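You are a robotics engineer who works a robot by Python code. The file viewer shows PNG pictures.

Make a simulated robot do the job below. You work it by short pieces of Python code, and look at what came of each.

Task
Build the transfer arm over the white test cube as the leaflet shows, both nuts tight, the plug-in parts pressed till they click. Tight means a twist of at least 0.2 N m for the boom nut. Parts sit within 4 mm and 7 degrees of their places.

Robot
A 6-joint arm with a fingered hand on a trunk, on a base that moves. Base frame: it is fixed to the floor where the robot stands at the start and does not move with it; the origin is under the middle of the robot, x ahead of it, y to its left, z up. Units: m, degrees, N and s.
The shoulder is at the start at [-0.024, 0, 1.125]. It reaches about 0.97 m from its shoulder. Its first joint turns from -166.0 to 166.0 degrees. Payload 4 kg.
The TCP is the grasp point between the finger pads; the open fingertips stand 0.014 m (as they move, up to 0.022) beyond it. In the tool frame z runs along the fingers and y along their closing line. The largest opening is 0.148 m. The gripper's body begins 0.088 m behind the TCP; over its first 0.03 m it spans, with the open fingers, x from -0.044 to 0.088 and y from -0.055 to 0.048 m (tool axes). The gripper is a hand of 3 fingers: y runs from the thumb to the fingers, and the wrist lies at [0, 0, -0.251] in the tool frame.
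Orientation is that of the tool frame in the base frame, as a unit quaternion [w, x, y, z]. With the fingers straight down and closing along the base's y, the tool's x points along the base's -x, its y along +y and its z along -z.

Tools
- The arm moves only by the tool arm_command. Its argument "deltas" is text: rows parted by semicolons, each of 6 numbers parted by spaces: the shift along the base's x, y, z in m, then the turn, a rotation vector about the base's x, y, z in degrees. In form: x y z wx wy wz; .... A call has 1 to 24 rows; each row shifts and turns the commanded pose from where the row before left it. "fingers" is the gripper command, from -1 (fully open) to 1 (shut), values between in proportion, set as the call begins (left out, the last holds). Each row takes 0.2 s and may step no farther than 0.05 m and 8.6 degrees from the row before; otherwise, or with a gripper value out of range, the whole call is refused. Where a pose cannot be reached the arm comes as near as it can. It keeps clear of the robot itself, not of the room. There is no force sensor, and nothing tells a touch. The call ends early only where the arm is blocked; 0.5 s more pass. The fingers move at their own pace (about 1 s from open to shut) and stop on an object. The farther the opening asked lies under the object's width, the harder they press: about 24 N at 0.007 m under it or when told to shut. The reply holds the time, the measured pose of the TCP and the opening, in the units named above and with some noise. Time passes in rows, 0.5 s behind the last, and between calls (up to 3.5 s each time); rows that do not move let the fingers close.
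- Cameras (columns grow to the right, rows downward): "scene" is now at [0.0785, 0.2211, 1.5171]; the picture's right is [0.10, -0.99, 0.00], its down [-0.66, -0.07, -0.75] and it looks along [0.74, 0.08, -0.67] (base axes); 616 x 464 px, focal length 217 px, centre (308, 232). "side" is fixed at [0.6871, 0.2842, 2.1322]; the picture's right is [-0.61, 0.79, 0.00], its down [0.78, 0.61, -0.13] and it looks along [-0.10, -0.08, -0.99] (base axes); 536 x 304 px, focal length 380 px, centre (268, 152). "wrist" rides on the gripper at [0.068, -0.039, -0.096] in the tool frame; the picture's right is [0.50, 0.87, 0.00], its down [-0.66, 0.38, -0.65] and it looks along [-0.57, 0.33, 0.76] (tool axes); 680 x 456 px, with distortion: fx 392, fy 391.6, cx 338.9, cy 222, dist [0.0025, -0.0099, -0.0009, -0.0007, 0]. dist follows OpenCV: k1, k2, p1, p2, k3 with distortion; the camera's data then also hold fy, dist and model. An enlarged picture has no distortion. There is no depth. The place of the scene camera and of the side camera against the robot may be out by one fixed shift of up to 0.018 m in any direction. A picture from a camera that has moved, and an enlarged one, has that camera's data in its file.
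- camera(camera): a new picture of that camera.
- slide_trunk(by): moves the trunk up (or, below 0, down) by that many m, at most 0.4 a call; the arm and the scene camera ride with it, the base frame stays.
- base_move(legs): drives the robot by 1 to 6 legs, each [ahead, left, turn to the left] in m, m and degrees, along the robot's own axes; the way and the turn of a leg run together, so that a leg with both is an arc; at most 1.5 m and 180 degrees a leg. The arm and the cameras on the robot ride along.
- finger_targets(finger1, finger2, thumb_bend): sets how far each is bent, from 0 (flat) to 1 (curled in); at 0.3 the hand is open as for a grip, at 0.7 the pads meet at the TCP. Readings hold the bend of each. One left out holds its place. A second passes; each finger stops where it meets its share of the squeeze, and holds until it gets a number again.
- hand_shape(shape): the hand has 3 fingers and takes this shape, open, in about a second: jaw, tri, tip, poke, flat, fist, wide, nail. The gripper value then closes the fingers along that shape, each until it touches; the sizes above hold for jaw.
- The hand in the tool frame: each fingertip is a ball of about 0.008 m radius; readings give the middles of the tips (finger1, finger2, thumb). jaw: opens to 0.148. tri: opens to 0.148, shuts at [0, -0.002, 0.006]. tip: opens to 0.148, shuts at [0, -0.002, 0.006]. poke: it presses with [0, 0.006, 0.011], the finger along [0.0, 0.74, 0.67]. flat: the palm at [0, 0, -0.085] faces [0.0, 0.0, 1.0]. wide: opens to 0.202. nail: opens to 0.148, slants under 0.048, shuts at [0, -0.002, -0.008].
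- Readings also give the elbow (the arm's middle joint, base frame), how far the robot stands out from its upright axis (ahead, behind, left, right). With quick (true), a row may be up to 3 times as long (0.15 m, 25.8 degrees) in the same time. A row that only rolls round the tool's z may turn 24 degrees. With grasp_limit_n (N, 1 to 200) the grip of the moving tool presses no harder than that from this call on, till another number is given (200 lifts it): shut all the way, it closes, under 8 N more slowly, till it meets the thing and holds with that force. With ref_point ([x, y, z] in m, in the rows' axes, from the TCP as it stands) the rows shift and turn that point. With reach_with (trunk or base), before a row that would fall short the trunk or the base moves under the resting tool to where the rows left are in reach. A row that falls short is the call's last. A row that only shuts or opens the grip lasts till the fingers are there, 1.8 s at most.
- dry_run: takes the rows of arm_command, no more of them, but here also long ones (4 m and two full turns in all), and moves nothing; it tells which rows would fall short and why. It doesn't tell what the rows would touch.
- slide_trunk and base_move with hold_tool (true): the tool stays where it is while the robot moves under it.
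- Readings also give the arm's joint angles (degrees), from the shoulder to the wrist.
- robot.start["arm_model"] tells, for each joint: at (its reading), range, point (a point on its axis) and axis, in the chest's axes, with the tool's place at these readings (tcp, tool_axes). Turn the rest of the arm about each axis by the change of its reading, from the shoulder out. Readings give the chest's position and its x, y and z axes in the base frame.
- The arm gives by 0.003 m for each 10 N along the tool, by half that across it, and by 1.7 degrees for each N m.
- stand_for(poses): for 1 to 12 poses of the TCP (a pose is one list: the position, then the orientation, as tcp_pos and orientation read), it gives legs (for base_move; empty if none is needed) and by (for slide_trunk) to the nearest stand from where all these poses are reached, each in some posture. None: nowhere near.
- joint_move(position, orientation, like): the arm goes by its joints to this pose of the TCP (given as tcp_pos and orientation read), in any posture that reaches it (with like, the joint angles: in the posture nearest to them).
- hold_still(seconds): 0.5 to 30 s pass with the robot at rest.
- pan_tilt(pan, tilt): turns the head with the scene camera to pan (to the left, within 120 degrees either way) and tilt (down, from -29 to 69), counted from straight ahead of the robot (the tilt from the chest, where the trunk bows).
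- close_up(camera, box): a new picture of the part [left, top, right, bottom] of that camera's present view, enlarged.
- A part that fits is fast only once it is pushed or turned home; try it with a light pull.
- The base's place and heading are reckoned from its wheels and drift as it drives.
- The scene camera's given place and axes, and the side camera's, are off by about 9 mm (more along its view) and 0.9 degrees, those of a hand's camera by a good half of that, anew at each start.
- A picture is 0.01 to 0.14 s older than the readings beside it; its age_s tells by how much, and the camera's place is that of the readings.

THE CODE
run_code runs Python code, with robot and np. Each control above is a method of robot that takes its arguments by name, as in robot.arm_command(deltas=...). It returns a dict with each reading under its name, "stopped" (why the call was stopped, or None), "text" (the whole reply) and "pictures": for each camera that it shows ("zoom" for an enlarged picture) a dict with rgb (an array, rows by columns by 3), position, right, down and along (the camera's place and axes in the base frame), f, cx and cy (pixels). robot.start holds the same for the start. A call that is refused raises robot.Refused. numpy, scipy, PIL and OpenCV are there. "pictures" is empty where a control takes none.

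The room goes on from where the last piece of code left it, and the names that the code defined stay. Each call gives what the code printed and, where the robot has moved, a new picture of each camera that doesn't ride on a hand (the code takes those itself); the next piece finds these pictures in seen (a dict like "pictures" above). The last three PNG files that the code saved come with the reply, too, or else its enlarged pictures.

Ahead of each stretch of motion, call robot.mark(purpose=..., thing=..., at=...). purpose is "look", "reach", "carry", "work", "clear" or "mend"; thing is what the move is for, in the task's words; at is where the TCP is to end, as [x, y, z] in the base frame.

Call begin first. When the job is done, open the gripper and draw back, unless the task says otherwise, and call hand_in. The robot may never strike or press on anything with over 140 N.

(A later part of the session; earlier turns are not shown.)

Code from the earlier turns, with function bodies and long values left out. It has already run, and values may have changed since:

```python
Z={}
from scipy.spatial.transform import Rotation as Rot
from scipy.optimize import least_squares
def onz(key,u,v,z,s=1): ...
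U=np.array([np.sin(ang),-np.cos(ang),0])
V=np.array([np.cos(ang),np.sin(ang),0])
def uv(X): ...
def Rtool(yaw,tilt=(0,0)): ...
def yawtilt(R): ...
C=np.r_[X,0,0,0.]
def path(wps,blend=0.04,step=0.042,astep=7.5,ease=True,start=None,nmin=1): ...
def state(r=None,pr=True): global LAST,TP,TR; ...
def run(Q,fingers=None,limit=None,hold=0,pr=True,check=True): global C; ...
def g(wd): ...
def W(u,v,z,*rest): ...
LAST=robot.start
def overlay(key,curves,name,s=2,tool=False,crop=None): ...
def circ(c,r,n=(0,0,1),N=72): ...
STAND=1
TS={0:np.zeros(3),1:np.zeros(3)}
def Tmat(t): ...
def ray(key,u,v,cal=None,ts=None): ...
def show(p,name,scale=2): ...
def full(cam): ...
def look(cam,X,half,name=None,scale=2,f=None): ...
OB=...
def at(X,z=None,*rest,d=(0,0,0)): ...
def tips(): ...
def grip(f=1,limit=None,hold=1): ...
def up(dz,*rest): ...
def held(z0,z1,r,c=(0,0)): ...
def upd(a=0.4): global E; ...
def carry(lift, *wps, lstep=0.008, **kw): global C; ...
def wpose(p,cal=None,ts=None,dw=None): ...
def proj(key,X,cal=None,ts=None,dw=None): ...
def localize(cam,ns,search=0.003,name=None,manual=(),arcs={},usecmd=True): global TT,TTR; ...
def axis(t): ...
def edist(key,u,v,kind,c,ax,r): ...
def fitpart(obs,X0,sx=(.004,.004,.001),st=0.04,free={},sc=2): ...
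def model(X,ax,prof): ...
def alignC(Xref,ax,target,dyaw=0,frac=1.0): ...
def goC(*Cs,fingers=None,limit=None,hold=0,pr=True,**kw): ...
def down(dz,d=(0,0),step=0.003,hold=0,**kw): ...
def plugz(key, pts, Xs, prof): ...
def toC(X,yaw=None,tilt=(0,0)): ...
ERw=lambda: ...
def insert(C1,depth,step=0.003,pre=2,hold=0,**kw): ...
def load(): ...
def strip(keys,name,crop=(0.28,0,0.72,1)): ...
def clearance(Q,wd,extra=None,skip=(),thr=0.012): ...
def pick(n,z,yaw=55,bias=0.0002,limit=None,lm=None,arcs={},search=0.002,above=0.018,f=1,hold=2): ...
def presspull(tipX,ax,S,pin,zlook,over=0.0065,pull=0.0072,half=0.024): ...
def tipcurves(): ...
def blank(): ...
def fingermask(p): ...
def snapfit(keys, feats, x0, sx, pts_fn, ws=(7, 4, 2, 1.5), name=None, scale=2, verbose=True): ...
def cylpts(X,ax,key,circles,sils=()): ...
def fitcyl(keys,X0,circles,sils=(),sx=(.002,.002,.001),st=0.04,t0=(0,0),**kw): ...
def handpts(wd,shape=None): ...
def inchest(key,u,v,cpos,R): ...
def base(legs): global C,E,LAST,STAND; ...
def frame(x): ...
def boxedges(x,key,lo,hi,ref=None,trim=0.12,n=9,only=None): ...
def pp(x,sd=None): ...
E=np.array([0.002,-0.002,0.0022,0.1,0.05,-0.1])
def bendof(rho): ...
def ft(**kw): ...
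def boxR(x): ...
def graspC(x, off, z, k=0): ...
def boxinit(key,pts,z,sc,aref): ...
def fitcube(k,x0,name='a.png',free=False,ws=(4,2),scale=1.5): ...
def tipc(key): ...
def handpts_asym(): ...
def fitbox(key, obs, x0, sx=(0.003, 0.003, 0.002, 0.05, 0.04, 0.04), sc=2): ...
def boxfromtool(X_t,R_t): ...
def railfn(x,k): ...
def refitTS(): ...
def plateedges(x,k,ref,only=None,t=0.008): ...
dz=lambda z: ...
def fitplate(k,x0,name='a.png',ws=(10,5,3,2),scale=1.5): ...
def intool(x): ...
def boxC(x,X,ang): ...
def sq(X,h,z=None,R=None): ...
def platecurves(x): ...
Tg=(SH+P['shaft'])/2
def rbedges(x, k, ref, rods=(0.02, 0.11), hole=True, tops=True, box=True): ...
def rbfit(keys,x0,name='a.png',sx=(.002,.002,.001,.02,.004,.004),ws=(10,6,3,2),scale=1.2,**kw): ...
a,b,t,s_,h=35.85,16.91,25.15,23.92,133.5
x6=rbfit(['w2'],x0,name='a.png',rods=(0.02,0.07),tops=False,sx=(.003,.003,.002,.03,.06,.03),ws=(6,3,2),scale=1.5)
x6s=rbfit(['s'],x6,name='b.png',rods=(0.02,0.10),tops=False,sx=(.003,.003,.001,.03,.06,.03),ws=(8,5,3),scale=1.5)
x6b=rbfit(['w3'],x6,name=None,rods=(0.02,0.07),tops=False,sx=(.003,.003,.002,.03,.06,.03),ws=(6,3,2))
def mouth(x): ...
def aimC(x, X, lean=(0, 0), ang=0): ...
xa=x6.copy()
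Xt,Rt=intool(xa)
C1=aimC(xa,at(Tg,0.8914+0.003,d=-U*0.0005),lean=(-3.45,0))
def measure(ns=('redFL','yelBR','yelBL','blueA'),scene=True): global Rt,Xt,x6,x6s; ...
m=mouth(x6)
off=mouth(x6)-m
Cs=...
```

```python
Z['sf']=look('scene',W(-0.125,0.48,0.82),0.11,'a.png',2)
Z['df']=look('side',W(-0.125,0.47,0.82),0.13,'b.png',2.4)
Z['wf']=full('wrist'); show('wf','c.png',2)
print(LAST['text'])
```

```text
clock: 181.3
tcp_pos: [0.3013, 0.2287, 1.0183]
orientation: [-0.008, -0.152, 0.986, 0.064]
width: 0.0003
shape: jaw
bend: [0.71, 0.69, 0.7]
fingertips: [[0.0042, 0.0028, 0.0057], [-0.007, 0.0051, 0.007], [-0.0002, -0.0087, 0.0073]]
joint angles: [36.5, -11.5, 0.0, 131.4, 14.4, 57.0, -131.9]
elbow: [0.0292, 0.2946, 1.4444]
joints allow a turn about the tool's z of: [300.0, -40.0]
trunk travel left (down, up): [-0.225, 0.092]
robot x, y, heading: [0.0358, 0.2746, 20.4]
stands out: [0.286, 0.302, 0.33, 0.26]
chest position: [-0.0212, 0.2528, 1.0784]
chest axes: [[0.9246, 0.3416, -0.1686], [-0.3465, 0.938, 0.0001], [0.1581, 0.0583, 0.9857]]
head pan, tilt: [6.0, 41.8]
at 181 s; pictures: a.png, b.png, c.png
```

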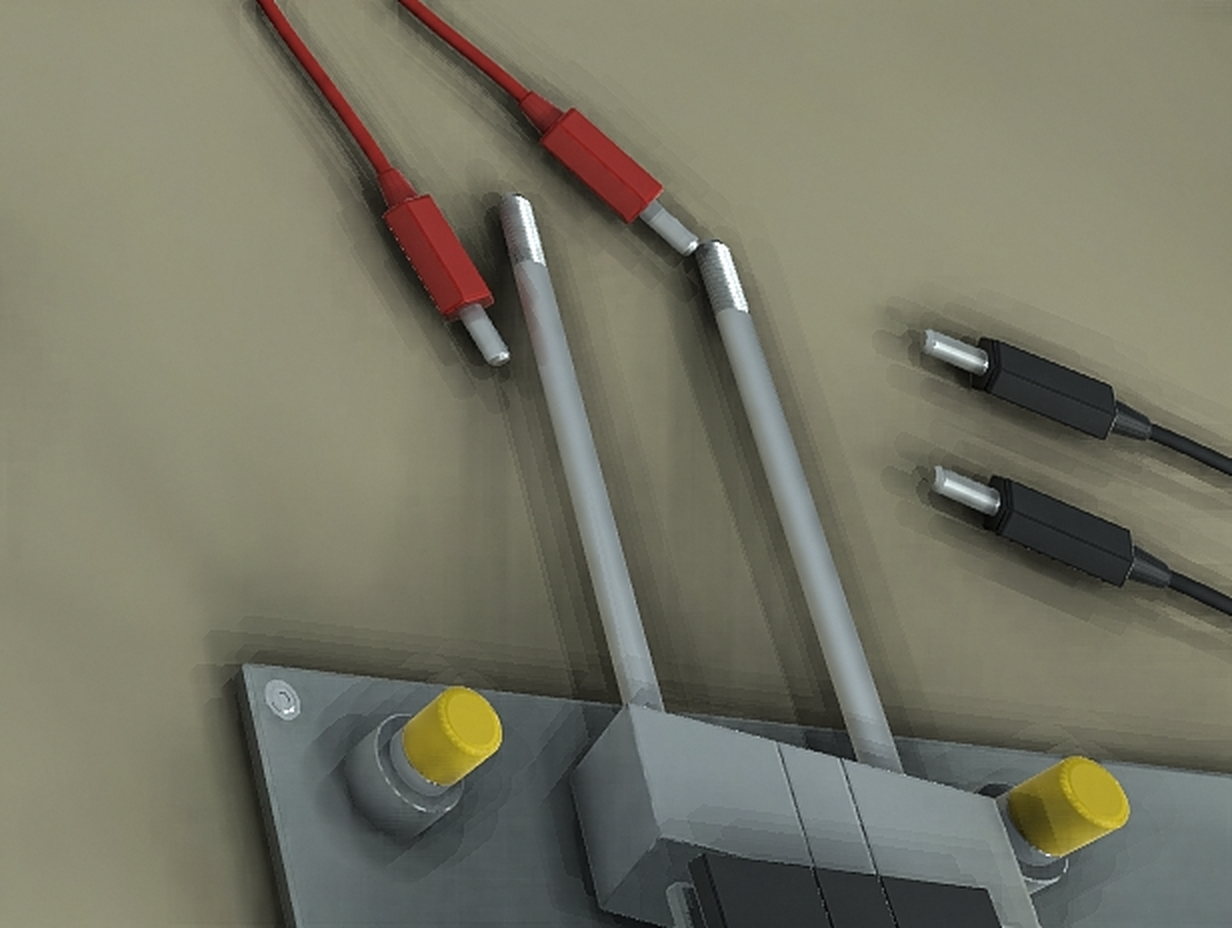

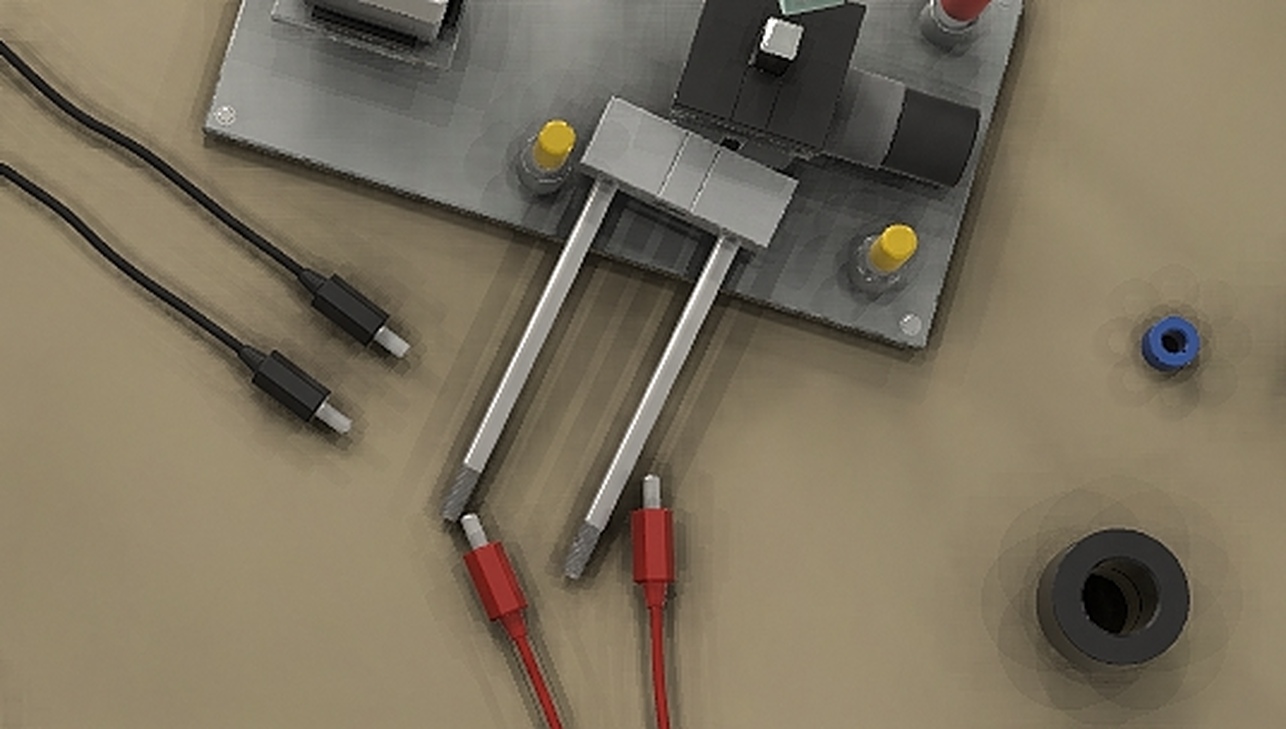

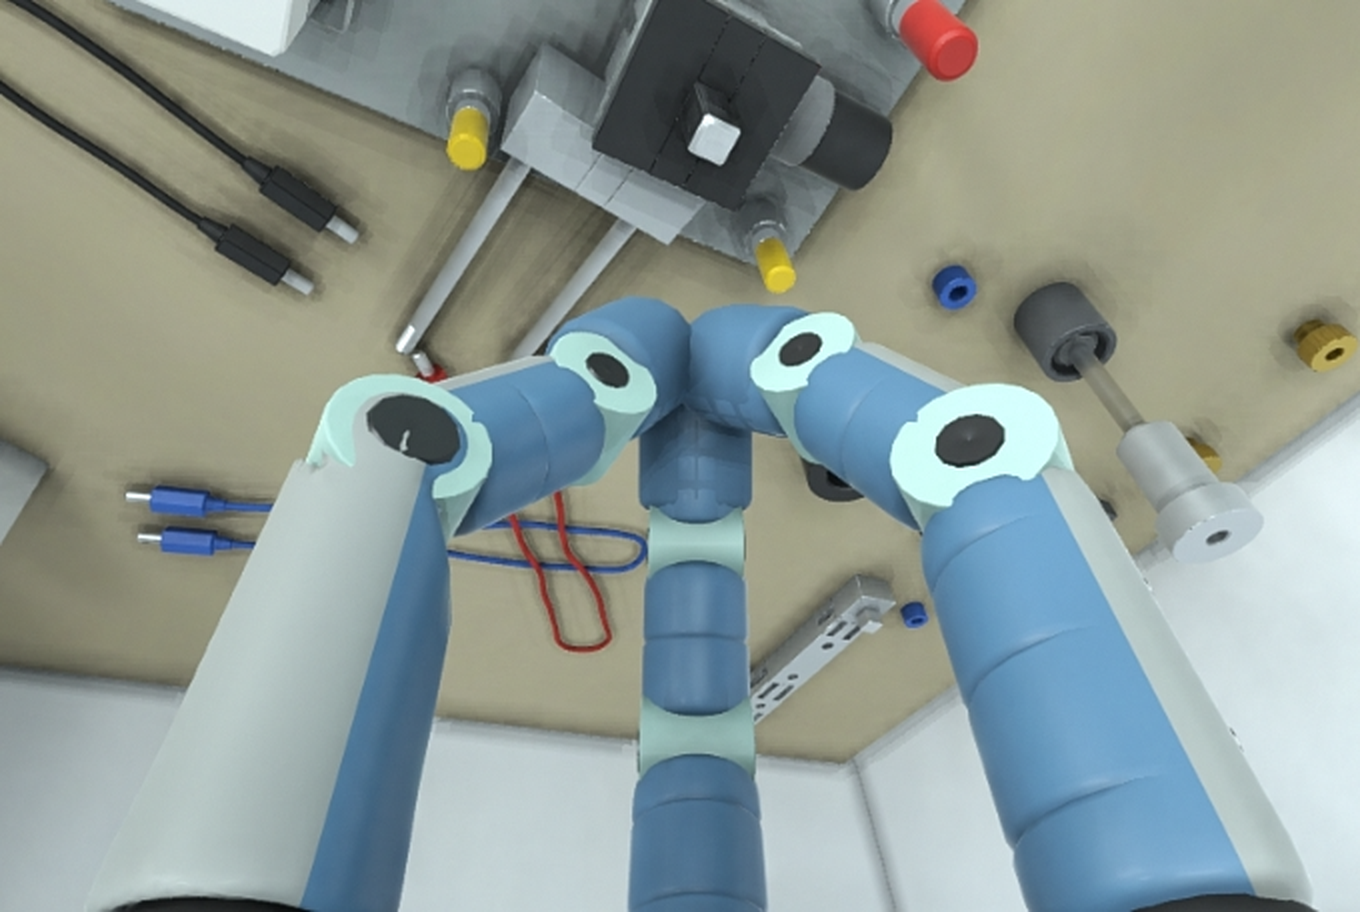

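```python
def poseR(x): return Rot.from_rotvec(x[3:6]).as_matrix()@RB0
def fitpose(obs,X0,R0,sx=(.02,.02,.02,.5,.5,.5)):
    # obs: (key,u,v,scale,point mm[,second point of line])
    def res(x):
        R=Rot.from_rotvec(x[3:]).as_matrix()@R0; r=list(x/np.array(sx))
        for ob_ in obs:
            k,u,v,sc,p0=ob_[:5]; A=X0+x[:3]+R@np.array(p0,float)*1e-3; sg={'wrist':0.0002,'scene':0.0004,'side':0.0006}[Z[k]['cam']]
            if len(ob_)==5: r+=[e/sg for e in edist(k,u/sc,v/sc,'p',A,None,0)]
            else:
                o,d=ray(k,u/sc,v/sc); n=np.cross(d,R@(np.array(ob_[5],float)-p0)); r.append((A-o)@n/np.linalg.norm(n)/sg)
        return r
    s=least_squares(res,np.zeros(6),x_scale=np.array(sx),loss='soft_l1',f_scale=2); print(' resid',np.round(s.fun[6:],1))
    return X0+s.x[:3],Rot.from_rotvec(s.x[3:]).as_matrix()@R0
def rbcurves(X,R):
    L=[]
    for z in (0,-t): L.append(X+np.array([[a,b,z],[a,-b,z],[-a,-b,z],[-a,b,z],[a,b,z]])*1e-3@R.T)
    for i in (-1,1):
        for j in (-1,1): L.append(X+np.array([[i*a,j*b,0],[i*a,j*b,-t]])*1e-3@R.T)
        L.append((X+np.array([[i*s_,0,0],[i*s_,0,h]])*1e-3@R.T,'cyan')); L.append((circ(X+R@[i*s_*1e-3,0,h*1e-3],0.003,R[:,2]),'cyan'))
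    return L
R0=np.array([U,[0,0,-1.],V]).T
obs=[('sf',631,704,2,(-a,-b,0)),('sf',661,838,2,(-a,-b,-t)),('sf',572,771,2,(-a,b,0)),('sf',599,907,2,(-a,b,-t)),('sf',996,797,2,(a,-b,0)),('sf',514,197,2,(-s_,0,h)),('sf',712,243,2,(s_,0,h)),
     ('df',613,96,2.4,(a,-b,-t)),('df',797,181,2.4,(-a,-b,-t)),('df',767,248,2.4,(-a,-b,0)),('df',582,163,2.4,(a,-b,0)),('df',451,517,2.4,(s_,0,h)),('df',573,575,2.4,(-s_,0,h)),
     ('wf',535,92,2,(a,-b,-t)),('wf',502,150,2,(a,-b,0)),('wf',670,242,2,(-a,-b,0)),('wf',543,43,2,(a,b,-t))]
XB,RB=fitpose(obs,np.array(W(-0.12,0.42,0.828)),R0)
print(uv(XB),'axes uvz',[np.round(uv(RB[:,i]),3) for i in range(3)])
for i in (-1,1):
    print('tip',i,uv(XB+RB@[i*s_*1e-3,0,h*1e-3]))
    for j in (-1,1):
        for z in (0,-t): print(i,j,z,uv(XB+RB@np.array([i*a,j*b,z])*1e-3))
overlay('sf',rbcurves(XB,RB),'a.png',1.5)
for nm,k,pts,sc in [('now','df',[(466,517),(518,625),(652,478),(654,595)],2.4),('before','drb',[(677,3),(714,148),(838,115)],2)]:
    print(nm,[np.round(uv(onz(k,u,v,0.808,sc)),3)[:2].tolist() for u,v in pts])
for j in robot.start['arm_model']['joints'] if 'joints' in robot.start['arm_model'] else [robot.start['arm_model']]: print(j)
```

```text
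resid [-1.7  1.7 -0.2  0.7 -2.   3.3 -0.1  0.8 -0.6  2.1  0.   0.1 -0.1 -0.4 -0.5 -0.9  0.8 -0.8  0.4 -1.9 -0.2 -2.1 -0.6  0.3 -0.6 -0.4 -0.1  0.3 -1.3 -0.1 -1.1
  5.3 -0.2  1.4]
[-0.1174  0.4137  0.8276] axes uvz [array([ 0.99 , -0.138, -0.002]), array([-0.022, -0.139, -0.99 ]), array([ 0.136,  0.981, -0.14 ])]
tip -1 [-0.1228  0.548   0.8089]
-1 -1 0 [-0.1525  0.421   0.8444]
-1 -1 -25.15 [-0.1559  0.3964  0.848 ]
-1 1 0 [-0.1532  0.4163  0.811 ]
-1 1 -25.15 [-0.1567  0.3917  0.8145]
tip 1 [-0.0755  0.5413  0.8088]
1 -1 0 [-0.0815  0.4111  0.8443]
1 -1 -25.15 [-0.0849  0.3865  0.8478]
1 1 0 [-0.0822  0.4064  0.8108]
1 1 -25.15 [-0.0856  0.3818  0.8143]
now [[-0.081, 0.539], [-0.11, 0.571], [-0.14, 0.506], [-0.153, 0.546]]
before [[-0.096, 0.53], [-0.117, 0.566], [-0.148, 0.547]]
{'at': [-84.34, 3.3, 0.0, 127.56, -10.04, 48.83, 0.91], 'range': [[-164.0, 164.0], [-84.0, 118.0], [0.0, 0.0], [2.0, 147.0], [-164.0, 164.0], [-115.0, 115.0], [-172.0, 172.0]], 'point': [[0.03, 0.0, -0.1675], [0.03, 0.0, 0.0], [0.0306, 0.0064, 0.1121], [0.0359, 0.0592, 0.3716], [0.0466, 0.1672, 0.328], [0.0641, 0.3441, 0.1742], [0.0733, 0.3441, 0.1048]], 'axis': [[0.0, 0.0, -1.0], [-0.9951, 0.0986, 0.0], [0.0, 0.0, 0.0], [-0.9951, 0.0986, 0.0], [0.0745, 0.7525, -0.6543], [-0.9911, -0.0164, -0.1318], [0.1318, -0.0002, -0.9913]], 'slides': [False, False, False, False, False, False, False], 'tcp': [0.0971, 0.344, -0.0743], 'tool_axes': [[-0.9913, -0.0005, -0.1318], [-0.0005, 1.0, -0.0002], [0.1318, -0.0002, -0.9913]]}
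at 181 s; pictures: a.png
```

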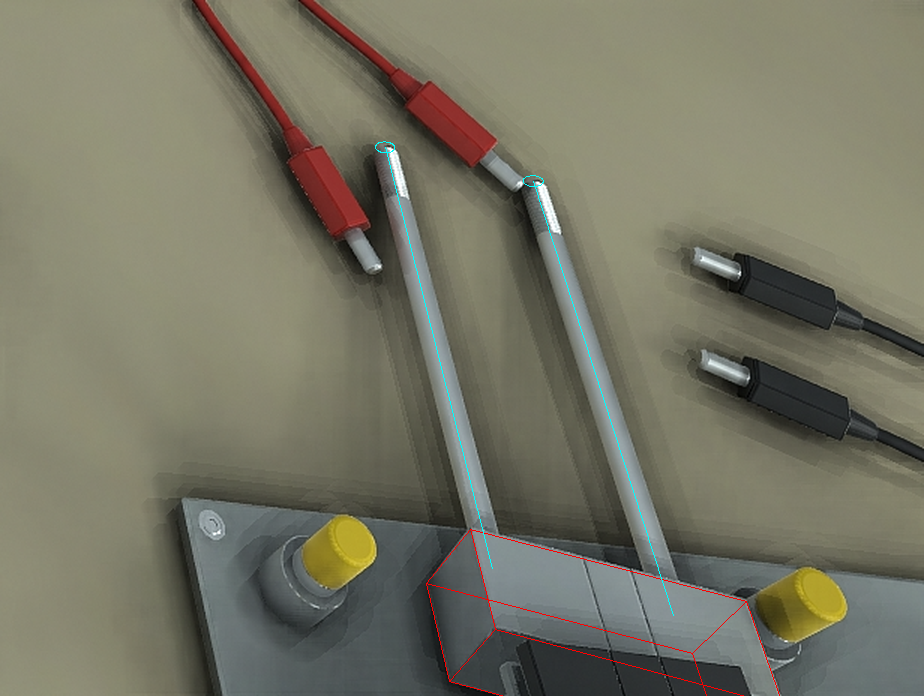

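```python
def Cfor(X,R,useE=True):
    # command for a world tool pose, from the last localisation
    Tm=Tmat(TS[STAND]); Rd=R@TTR.T; y,t_=yawtilt(Tm.T@Rd@Tm@Rtool(C[3],C[4:])); y=C[3]+(y-C[3]+180)%360-180
    return np.r_[C[:3]+Tm.T@(np.array(X)-TT),y,t_]
def rodgrip(XB,RB,s=0.050,y0=-0.0033):
    G=XB+RB@[s_*1e-3,0,h*1e-3-s]; xa=-RB[:,2]; ya=-RB[:,0]; Rg=np.array([xa,ya,np.cross(xa,ya)]).T
    return G,G-Rg@[0,y0,0.0058],Rg
G,Xg,Rg=rodgrip(XB,RB); print(uv(G),uv(Xg),yawtilt(Rg))
OB['rods']=[]; OB.pop('rods'); OB.pop('rblock',None)
OB['lying']=[((XB+RB@[i*0.012,0,-0.0125])[:2],0.014,0.848) for i in (-2,-1,0,1,2)]
Cg=Cfor(Xg,Rg); Chv=Cg+[0,0,0.03,0,0,0]
Cm=Chv.copy(); Cm[2]=0.93
Q=path([Cm,Chv],blend=0.04); print(len(Q),clearance(np.vstack([Q,Cg]),0.026,thr=0.025))
robot.mark(purpose='mend',thing='rod block',at=[float(v_) for v_ in Cg[:3]])
run(Q,fingers=g(0.026)); tips(); upd()
localize('wrist',[])
Z['w']=full('wrist'); overlay('w',rbcurves(XB,RB),'a.png',2)
```

```text
[-0.0823  0.4923  0.8158] [-0.0854  0.4936  0.8216] (np.float64(-110.40521299940383), array([55.858, 12.754]))
8 {'shaft': 13.2, 'gear': -6.3, 'tray': -27.3, 'redFR': -32.1, 'yelBR': -10.8, 'cubeT': -19.7, 'plateA': -5.7, 'lying': -19.0, 'table': -16.9}
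t=183.1 tcp [0.4326 0.2552 0.8526] err mm [ 3.09 -3.32  1.24] yaw -110.51 (12.61) tilt [55.94 12.41] w 0.0261 stop None
tips r [20.7 20.7 21. ] z [6.4 6.9 5.6] centre [ 0.01 -0.18] R-8 12.82 bend [0.63, 0.63, 0.63]
E [ 2.45 -3.26  1.12] [-49.12  23.21   1.97] last [ 2.77 -3.61  0.8 ]
 resid [ 0. -0.  0.  0.  0.  0.]
 true tcp uvz [-0.0846  0.4929  0.8523] yaw -110.22 tilt [55.87 12.68] true-cmd [ 2.63 -3.46  0.94]
at 183 s; pictures: scene, side, a.png
```

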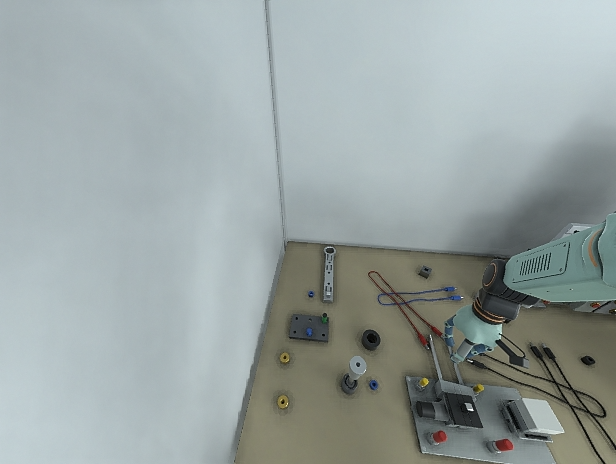

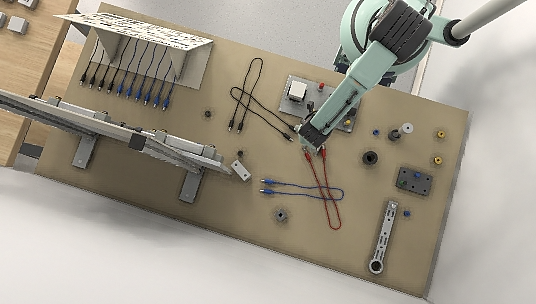

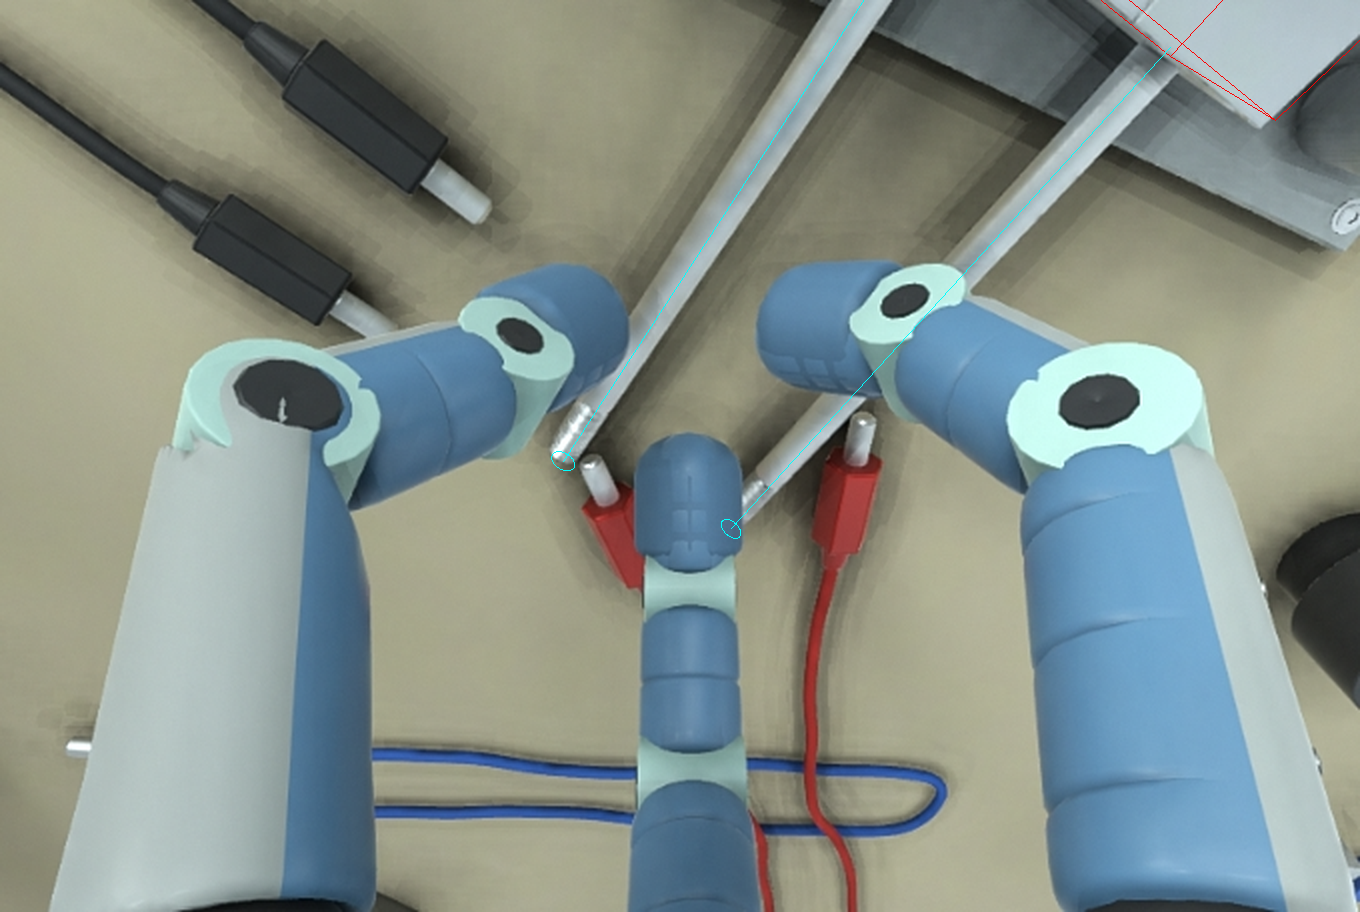

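```python
print(C,E); print(np.round(TTR,3)); print(np.round(Rg,3)); print(np.round(Rtool(C[3],C[4:]),3)); print(LAST['text']); print(np.round(Q,3)); blank()
```

```text
[ 0.4296  0.2585  0.8513 12.6124 -1.9683  7.7569] [  0.0024  -0.0033   0.0011 -49.1179  23.2129   1.9661]
[[-0.966 -0.221 -0.134]
 [-0.219  0.975 -0.031]
 [ 0.137 -0.    -0.991]]
[[-0.965 -0.223 -0.137]
 [-0.221  0.975 -0.029]
 [ 0.14   0.002 -0.99 ]]
[[ 0.548 -0.135  0.826]
 [-0.836 -0.034  0.548]
 [-0.046 -0.99  -0.131]]
clock: 183.1
tcp_pos: [0.432, 0.2546, 0.8517]
orientation: [-0.068, -0.109, 0.992, -0.009]
width: 0.0261
shape: jaw
bend: [0.63, 0.63, 0.63]
fingertips: [[0.0177, 0.0108, 0.0064], [-0.0181, 0.0101, 0.0069], [0.0, -0.021, 0.0056]]
joint angles: [20.8, 23.9, 0.0, 113.2, 2.3, 41.6, -104.8]
elbow: [0.2418, 0.2809, 1.3672]
joints allow a turn about the tool's z of: [270.0, -60.0]
trunk travel left (down, up): [-0.225, 0.092]
robot x, y, heading: [0.0358, 0.2746, 20.4]
stands out: [0.454, 0.302, 0.33, 0.26]
chest position: [-0.0213, 0.2528, 1.0785]
chest axes: [[0.9246, 0.3416, -0.1684], [-0.3465, 0.938, 0.0], [0.158, 0.0583, 0.9857]]
head pan, tilt: [6.0, 41.8]
[[ 0.298  0.231  1.018 17.495  6.914  1.798]
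 [ 0.315  0.234  1.007 16.868  5.773  2.563]
 [ 0.349  0.242  0.984 15.614  3.491  4.094]
 [ 0.383  0.249  0.962 14.359  1.21   5.625]
 [ 0.414  0.255  0.936 13.181 -0.934  7.063]
 [ 0.429  0.258  0.899 12.626 -1.944  7.741]
 [ 0.43   0.258  0.868 12.612 -1.968  7.757]
 [ 0.43   0.258  0.851 12.612 -1.968  7.757]]
at 183 s; pictures: n.png
```

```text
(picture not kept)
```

```python
R0=np.diag([-1.,1.,-1.]); E[3:]=[0.22,0.08,0.18]
import dis,types
gl=set()
def names(co):
    for i in dis.get_instructions(co):
        if i.opname in('LOAD_GLOBAL',): gl.add(i.argval)
    for c_ in co.co_consts:
        if isinstance(c_,types.CodeType): names(c_)
for n_,f_ in list(globals().items()):
    if isinstance(f_,types.FunctionType) and f_.__globals__ is globals(): names(f_.__code__)
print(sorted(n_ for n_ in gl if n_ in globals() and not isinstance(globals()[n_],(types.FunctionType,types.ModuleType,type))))
print([n_ for n_ in ['g','at','up','dz','go','run','path','ray','proj','tri','pp','ft','load','axis','frame','circ','cyl','err','sq','base','held','model','patch','show','look','full','zoom','state','tips','grip','down','pick','uv','W'] if not callable(globals()[n_])])
state(); localize('wrist',[])
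Z['wz']=look('wrist',XB+RB@[0.01,0,0.075],0.055)
def rodsfit(keys,XB,RB,rods=(0.01,0.125),box=True,name='a.png',ws=(12,8,4,2),sx=(.002,.002,.001,.02,.02,.02),scale=1.5,which=(-1,1)):
    def pts(x,k):
        R=Rot.from_rotvec(x[3:]).as_matrix()@RB; X=XB+x[:3]; L=[]
        for s in which: L+=cylpts(X+R[:,0]*s*0.02392,R[:,2],k,[],[(rods[0],(rods[0]+rods[1])/2,0.004),((rods[0]+rods[1])/2,rods[1],0.004)])
        if box:
            o=RB.T@(wpose(Z[k])[0]-XB); lo=np.array([-.03585,-.01691,-.02515]); hi=np.array([.03585,.01691,0])
            for d in range(3):
                i,j=[q for q in range(3) if q!=d]
                for si in (0,1):
                    for sj in (0,1):
                        if not (((o[i]>hi[i]) if si else (o[i]<lo[i])) or ((o[j]>hi[j]) if sj else (o[j]<lo[j]))): continue
                        Pt=np.zeros((9,3)); Pt[:,d]=np.linspace(lo[d]*.9+hi[d]*.1,hi[d]*.9+lo[d]*.1,9); Pt[:,i]=(hi if si else lo)[i]; Pt[:,j]=(hi if sj else lo)[j]; L.append(X+Pt@R.T)
        return L
    x,sd=snapfit(keys,None,np.zeros(6),sx,pts,ws=ws,name=name,scale=scale)
    X=XB+x[:3]; R=Rot.from_rotvec(x[3:]).as_matrix()@RB
    print(' top uvz',uv(X),'long',np.round(uv(R[:,0]),3),'rods',np.round(uv(R[:,2]),3),'elev %.1f'%np.degrees(np.arcsin(R[2,2])),'sd',np.round(sd[:3]*1e3,2),np.round(np.degrees(sd[3:]),2))
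    return X,R
XB2,RB2=rodsfit(['wz','sf','df'],XB,RB,scale=1)
G,Xg,Rg=rodgrip(XB2,RB2); print(uv(G),uv(Xg),yawtilt(Rg)); Cg=Cfor(Xg,Rg); print(Cg-C); print(clearance(np.array([C,Cg]),0.026,thr=0.025))
```

```text
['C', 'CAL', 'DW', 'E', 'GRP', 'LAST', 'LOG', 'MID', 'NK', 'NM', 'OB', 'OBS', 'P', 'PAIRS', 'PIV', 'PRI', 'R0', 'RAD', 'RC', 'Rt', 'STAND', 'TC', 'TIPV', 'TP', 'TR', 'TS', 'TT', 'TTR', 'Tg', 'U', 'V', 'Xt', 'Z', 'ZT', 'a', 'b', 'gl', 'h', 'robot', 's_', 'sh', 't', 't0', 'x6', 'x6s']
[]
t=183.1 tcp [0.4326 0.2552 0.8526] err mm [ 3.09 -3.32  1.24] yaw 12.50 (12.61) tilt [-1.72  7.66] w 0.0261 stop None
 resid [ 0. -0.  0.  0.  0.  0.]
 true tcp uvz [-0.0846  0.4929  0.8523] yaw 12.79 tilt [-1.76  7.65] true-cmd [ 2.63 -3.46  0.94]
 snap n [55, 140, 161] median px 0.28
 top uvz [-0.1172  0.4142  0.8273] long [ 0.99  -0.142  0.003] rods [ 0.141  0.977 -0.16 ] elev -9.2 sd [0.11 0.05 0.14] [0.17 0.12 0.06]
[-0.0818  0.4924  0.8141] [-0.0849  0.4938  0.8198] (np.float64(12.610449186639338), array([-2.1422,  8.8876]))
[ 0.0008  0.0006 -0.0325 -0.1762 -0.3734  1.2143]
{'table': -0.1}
at 183 s; pictures: none, as the robot has not moved
```

```python
XB,RB=XB2,RB2
G,Xg,Rg=rodgrip(XB,RB,s=0.052); Cg=Cfor(Xg,Rg)
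run(np.array([C,C+(Cg-C)*0.35,C+(Cg-C)*0.8,Cg])); load()
localize('wrist',[])
Z['wz']=look('wrist',XB+RB@[0.01,0,0.075],0.055)
X_,R_=rodsfit(['wz'],XB,RB,box=False,sx=(.001,.001,.0007,.003,.003,.003),scale=2,name='b.png')
G_=X_+R_@[s_*1e-3,0,h*1e-3-0.052]; print('rod in tool',np.round(TTR.T@(G_-TT)*1e3,2),np.round(TTR.T@R_[:,2],3)); print(LAST['fingertips'])
```

```text
t=184.1 tcp [0.431  0.2563 0.8201] err mm [ 2.66 -2.37  0.89] yaw 12.40 (12.44) tilt [-2.18  8.57] w 0.0261 stop None
z give mm -0.7 (~-2 N)
 resid [ 0. -0.  0.  0.  0.  0.]
 true tcp uvz [-0.0859  0.492   0.8199] yaw 12.69 tilt [-2.23  8.56] true-cmd [ 2.56 -2.73  0.71]
 snap n [61] median px 0.03
 top uvz [-0.117   0.4142  0.8276] long [ 0.99  -0.142  0.002] rods [ 0.141  0.977 -0.159] elev -9.1 sd [1.03 0.3  0.4 ] [0.19 0.19 0.12]
rod in tool [ 0.14 -4.23  5.3 ] [-1.    -0.001  0.005]
[[0.0177, 0.0108, 0.0064], [-0.0181, 0.0101, 0.0069], [0.0, -0.021, 0.0056]]
at 184 s; pictures: scene, side, b.png
```

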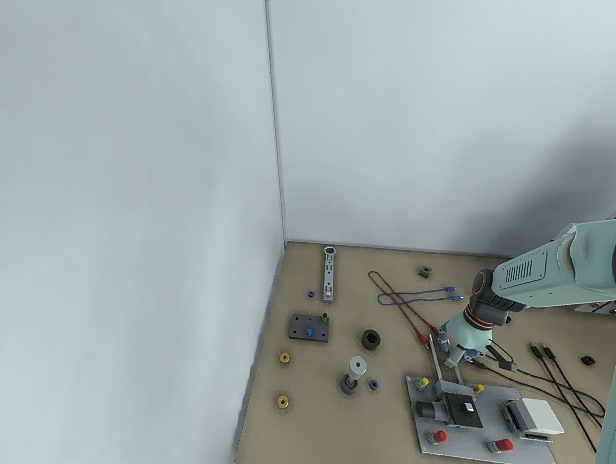

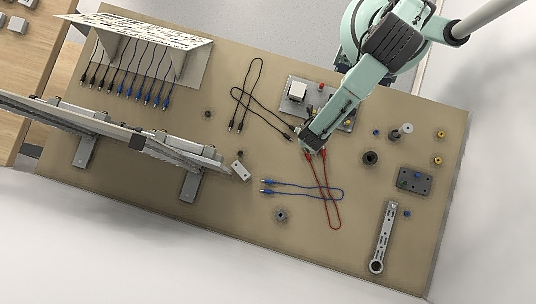

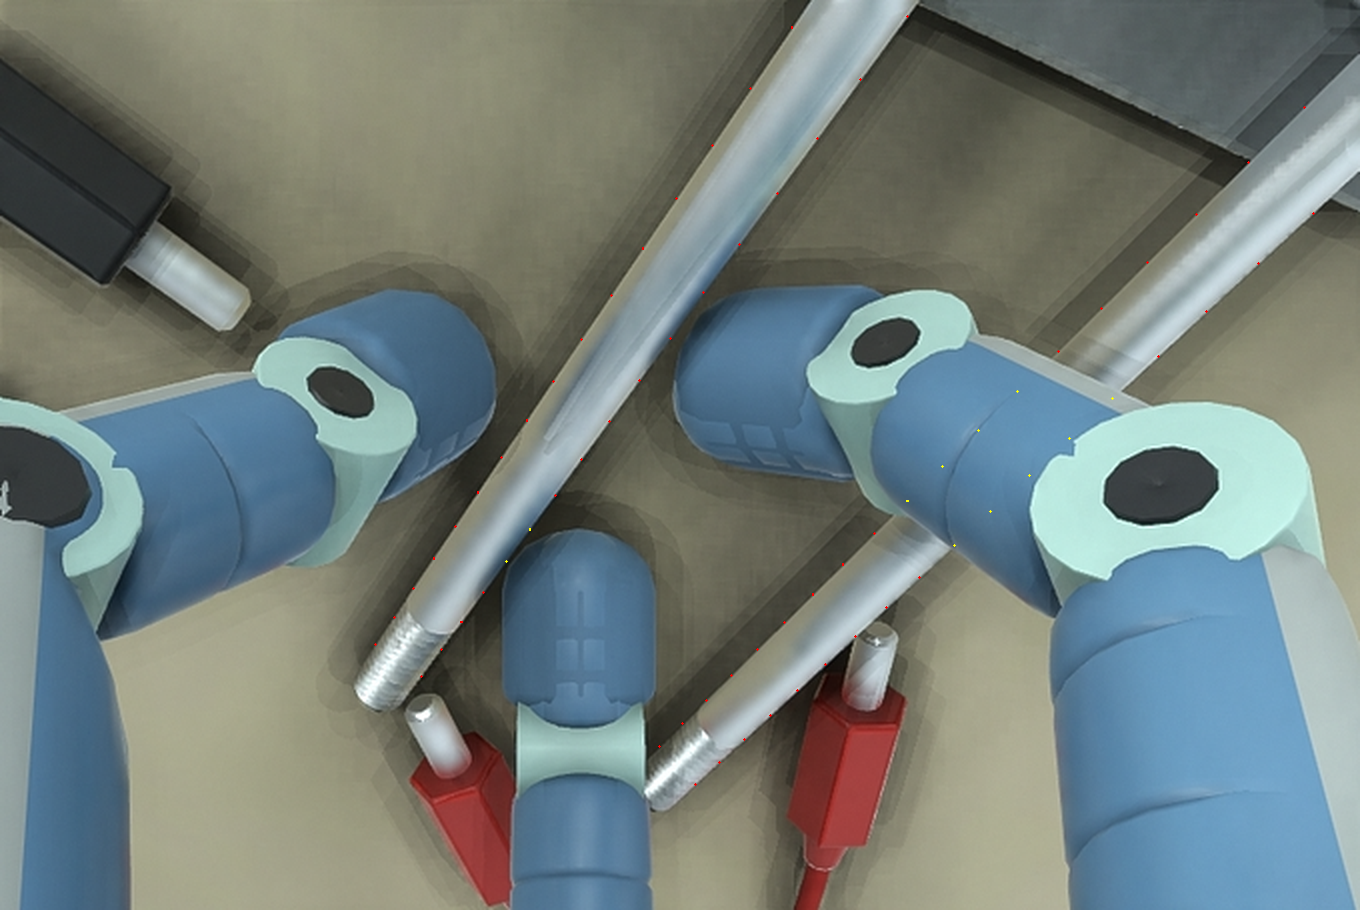

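```python
grip(1,limit=7,hold=3); print(LAST['fingertips'])
localize('wrist',[])
Z['wz']=look('wrist',XB+RB@[0.01,0,0.075],0.055)
X_,R_=rodsfit(['wz'],XB,RB,box=False,sx=(.002,.001,.001,.02,.01,.02),scale=2,name='b.png')
G_=X_+R_@[s_*1e-3,0,h*1e-3-0.052]; print('rod in tool',np.round(TTR.T@(G_-TT)*1e3,2),np.round(TTR.T@R_[:,2],3))
```

```text
t=185.8 tcp [0.431  0.2564 0.8202] err mm [ 2.67 -2.25  1.04] yaw 12.39 (12.44) tilt [-2.17  8.51] w 0.0086 stop None
tips r [ 6.7  5.7 16.3] z [4.8 5.6 5.1] centre [ 1.63 -5.72] R-8 2.7 bend [0.7, 0.71, 0.65]
[[0.0051, 0.0044, 0.0048], [-0.0051, 0.0026, 0.0056], [0.0, -0.0163, 0.0051]]
 resid [ 0. -0.  0.  0.  0.  0.]
 true tcp uvz [-0.086   0.4921  0.8199] yaw 12.68 tilt [-2.21  8.5 ] true-cmd [ 2.56 -2.64  0.76]
 snap n [51] median px 0.03
 top uvz [-0.1165  0.4142  0.8274] long [ 0.987 -0.159  0.001] rods [ 0.157  0.975 -0.157] elev -9.1 sd [2.11 0.51 0.75] [0.65 0.39 0.23]
rod in tool [ 0.5  -6.1   5.55] [-1.    -0.017  0.004]
at 186 s; pictures: scene, side, b.png
```

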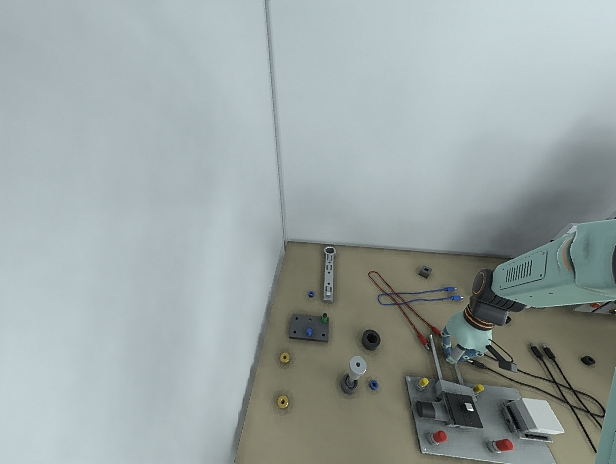

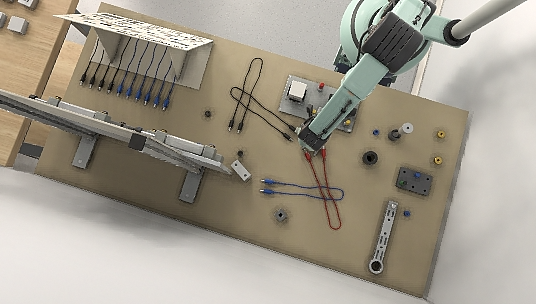

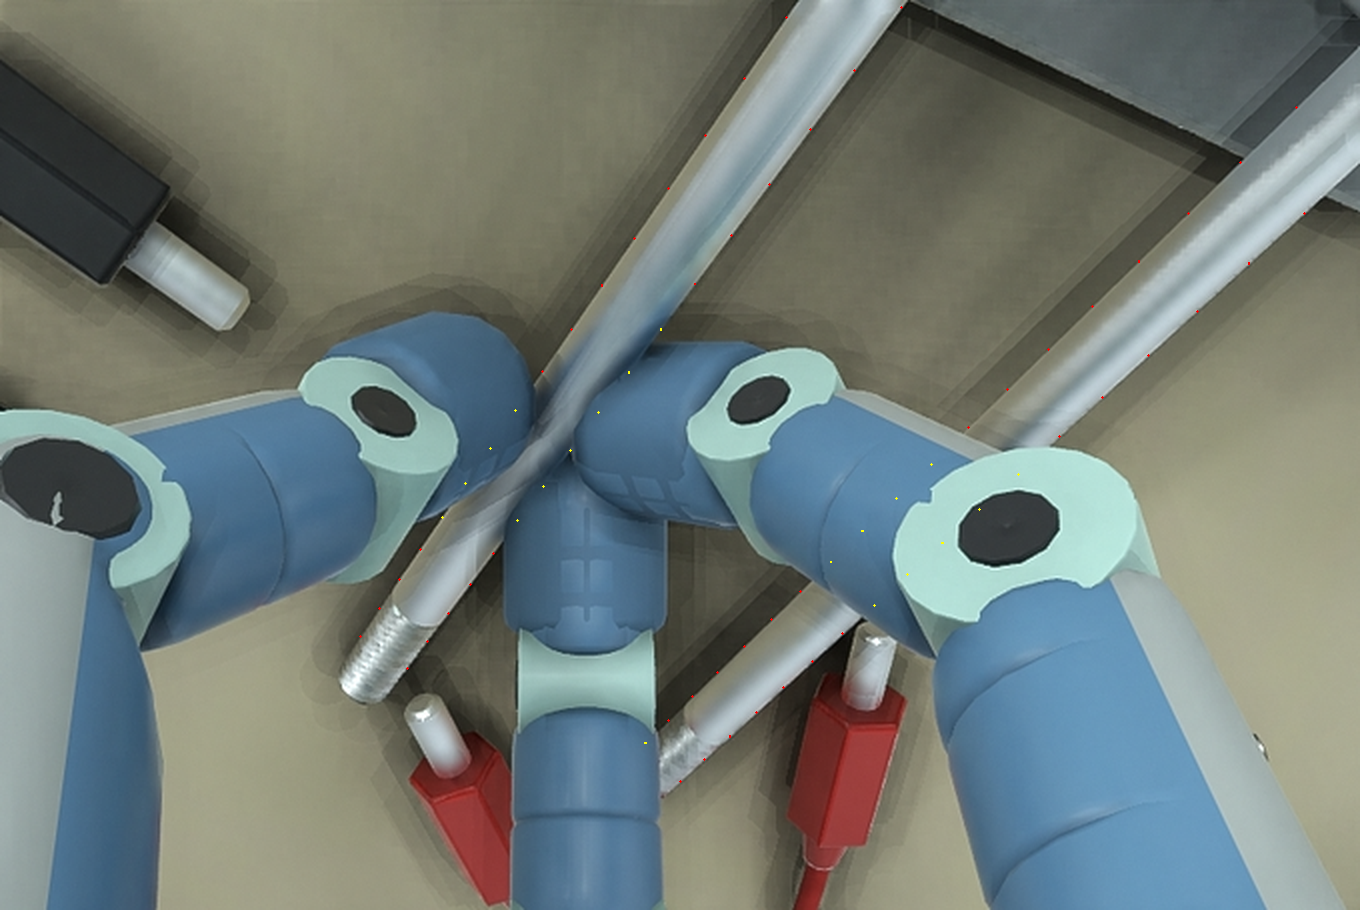

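```python
XB,RB=X_,R_
G0=XB+RB@[0.02392,0,0.0815]; Gt=TTR.T@(G0-TT); Rh0=TTR.copy(); HD=RB[:,2].copy(); HD[2]=0; HD/=np.linalg.norm(HD); LD=np.cross(HD,[0,0,1.])
def erect(th,lean,left=0):
    s,c=np.sin(np.radians(th)),np.cos(np.radians(th)); D=33.8*(s+0.158)+4*min(1,(th+9.1)/18)
    hx,z=(81.5*c-16.9*s,81.5*s+16.9*c) if th<0 else (-25.15+106.7*c-16.9*s,106.7*s+16.9*c)
    G=G0+(HD*(hx-83.1)+V*D+np.array([0,0,z-3.8])-U*left)*1e-3
    R=Rot.from_rotvec(-LD*np.radians(lean-8.8)).as_matrix()@Rh0
    return Cfor(G-R@Gt,R),G
wps=[erect(*p_) for p_ in [(-6,9.5,0),(-1,12,1),(4,15,2),(9,19,3),(13,22,3.5),(15,24,4)]]
print(np.round([w_[0] for w_ in wps],3)); print(np.round([uv(w_[1]) for w_ in wps],4))
run(np.array([C]+[w_[0] for w_ in wps])); tips(); print(LAST['fingertips'])
localize('wrist',[])
def predict(th,G):
    R=Rot.from_rotvec(LD*np.radians(th-np.degrees(np.arcsin(RB[2,2])))).as_matrix()@RB
    return G-R@[0.02392,0,0.0815],R
X_,R_=predict(15,TT+TTR@Gt)
Z['w']=full('wrist'); Z['s']=look('scene',X_+R_[:,2]*0.04,0.1)
overlay('w',rbcurves(X_,R_),'a.png',2); overlay('s',rbcurves(X_,R_),'b.png',1.5)
```

```text
[[ 0.431  0.26   0.824 12.44  -2.467  9.609]
 [ 0.433  0.262  0.831 12.451 -2.95  12.013]
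 [ 0.435  0.264  0.84  12.465 -3.523 14.867]
 [ 0.437  0.266  0.848 12.484 -4.274 18.607]
 [ 0.436  0.267  0.855 12.498 -4.826 21.353]
 [ 0.436  0.267  0.859 12.508 -5.187 23.152]]
[[-0.0801  0.4921  0.819 ]
 [-0.0813  0.4951  0.8262]
 [-0.0826  0.4975  0.8351]
 [-0.084   0.4991  0.8441]
 [-0.0849  0.4988  0.8512]
 [-0.0856  0.4985  0.8547]]
t=187.5 tcp [0.4382 0.2641 0.8591] err mm [ 2.32 -3.04  0.3 ] yaw 12.37 (12.51) tilt [-4.86 22.19] w 0.0 stop None
tips r [8.6 6.9 7.3] z [7.  7.2 7.2] centre [1.01 0.24] R-8 -0.4 bend [0.69, 0.7, 0.7]
[[0.0075, 0.0042, 0.007], [-0.0056, 0.004, 0.0072], [0.0, -0.0073, 0.0072]]
 resid [ 0.  0. -0.  0.  0.  0.]
 true tcp uvz [-0.0907  0.5018  0.8595] yaw 12.65 tilt [-4.97 22.17] true-cmd [ 2.49 -3.31  0.71]
at 187 s; pictures: scene, side, a.png, b.png
```

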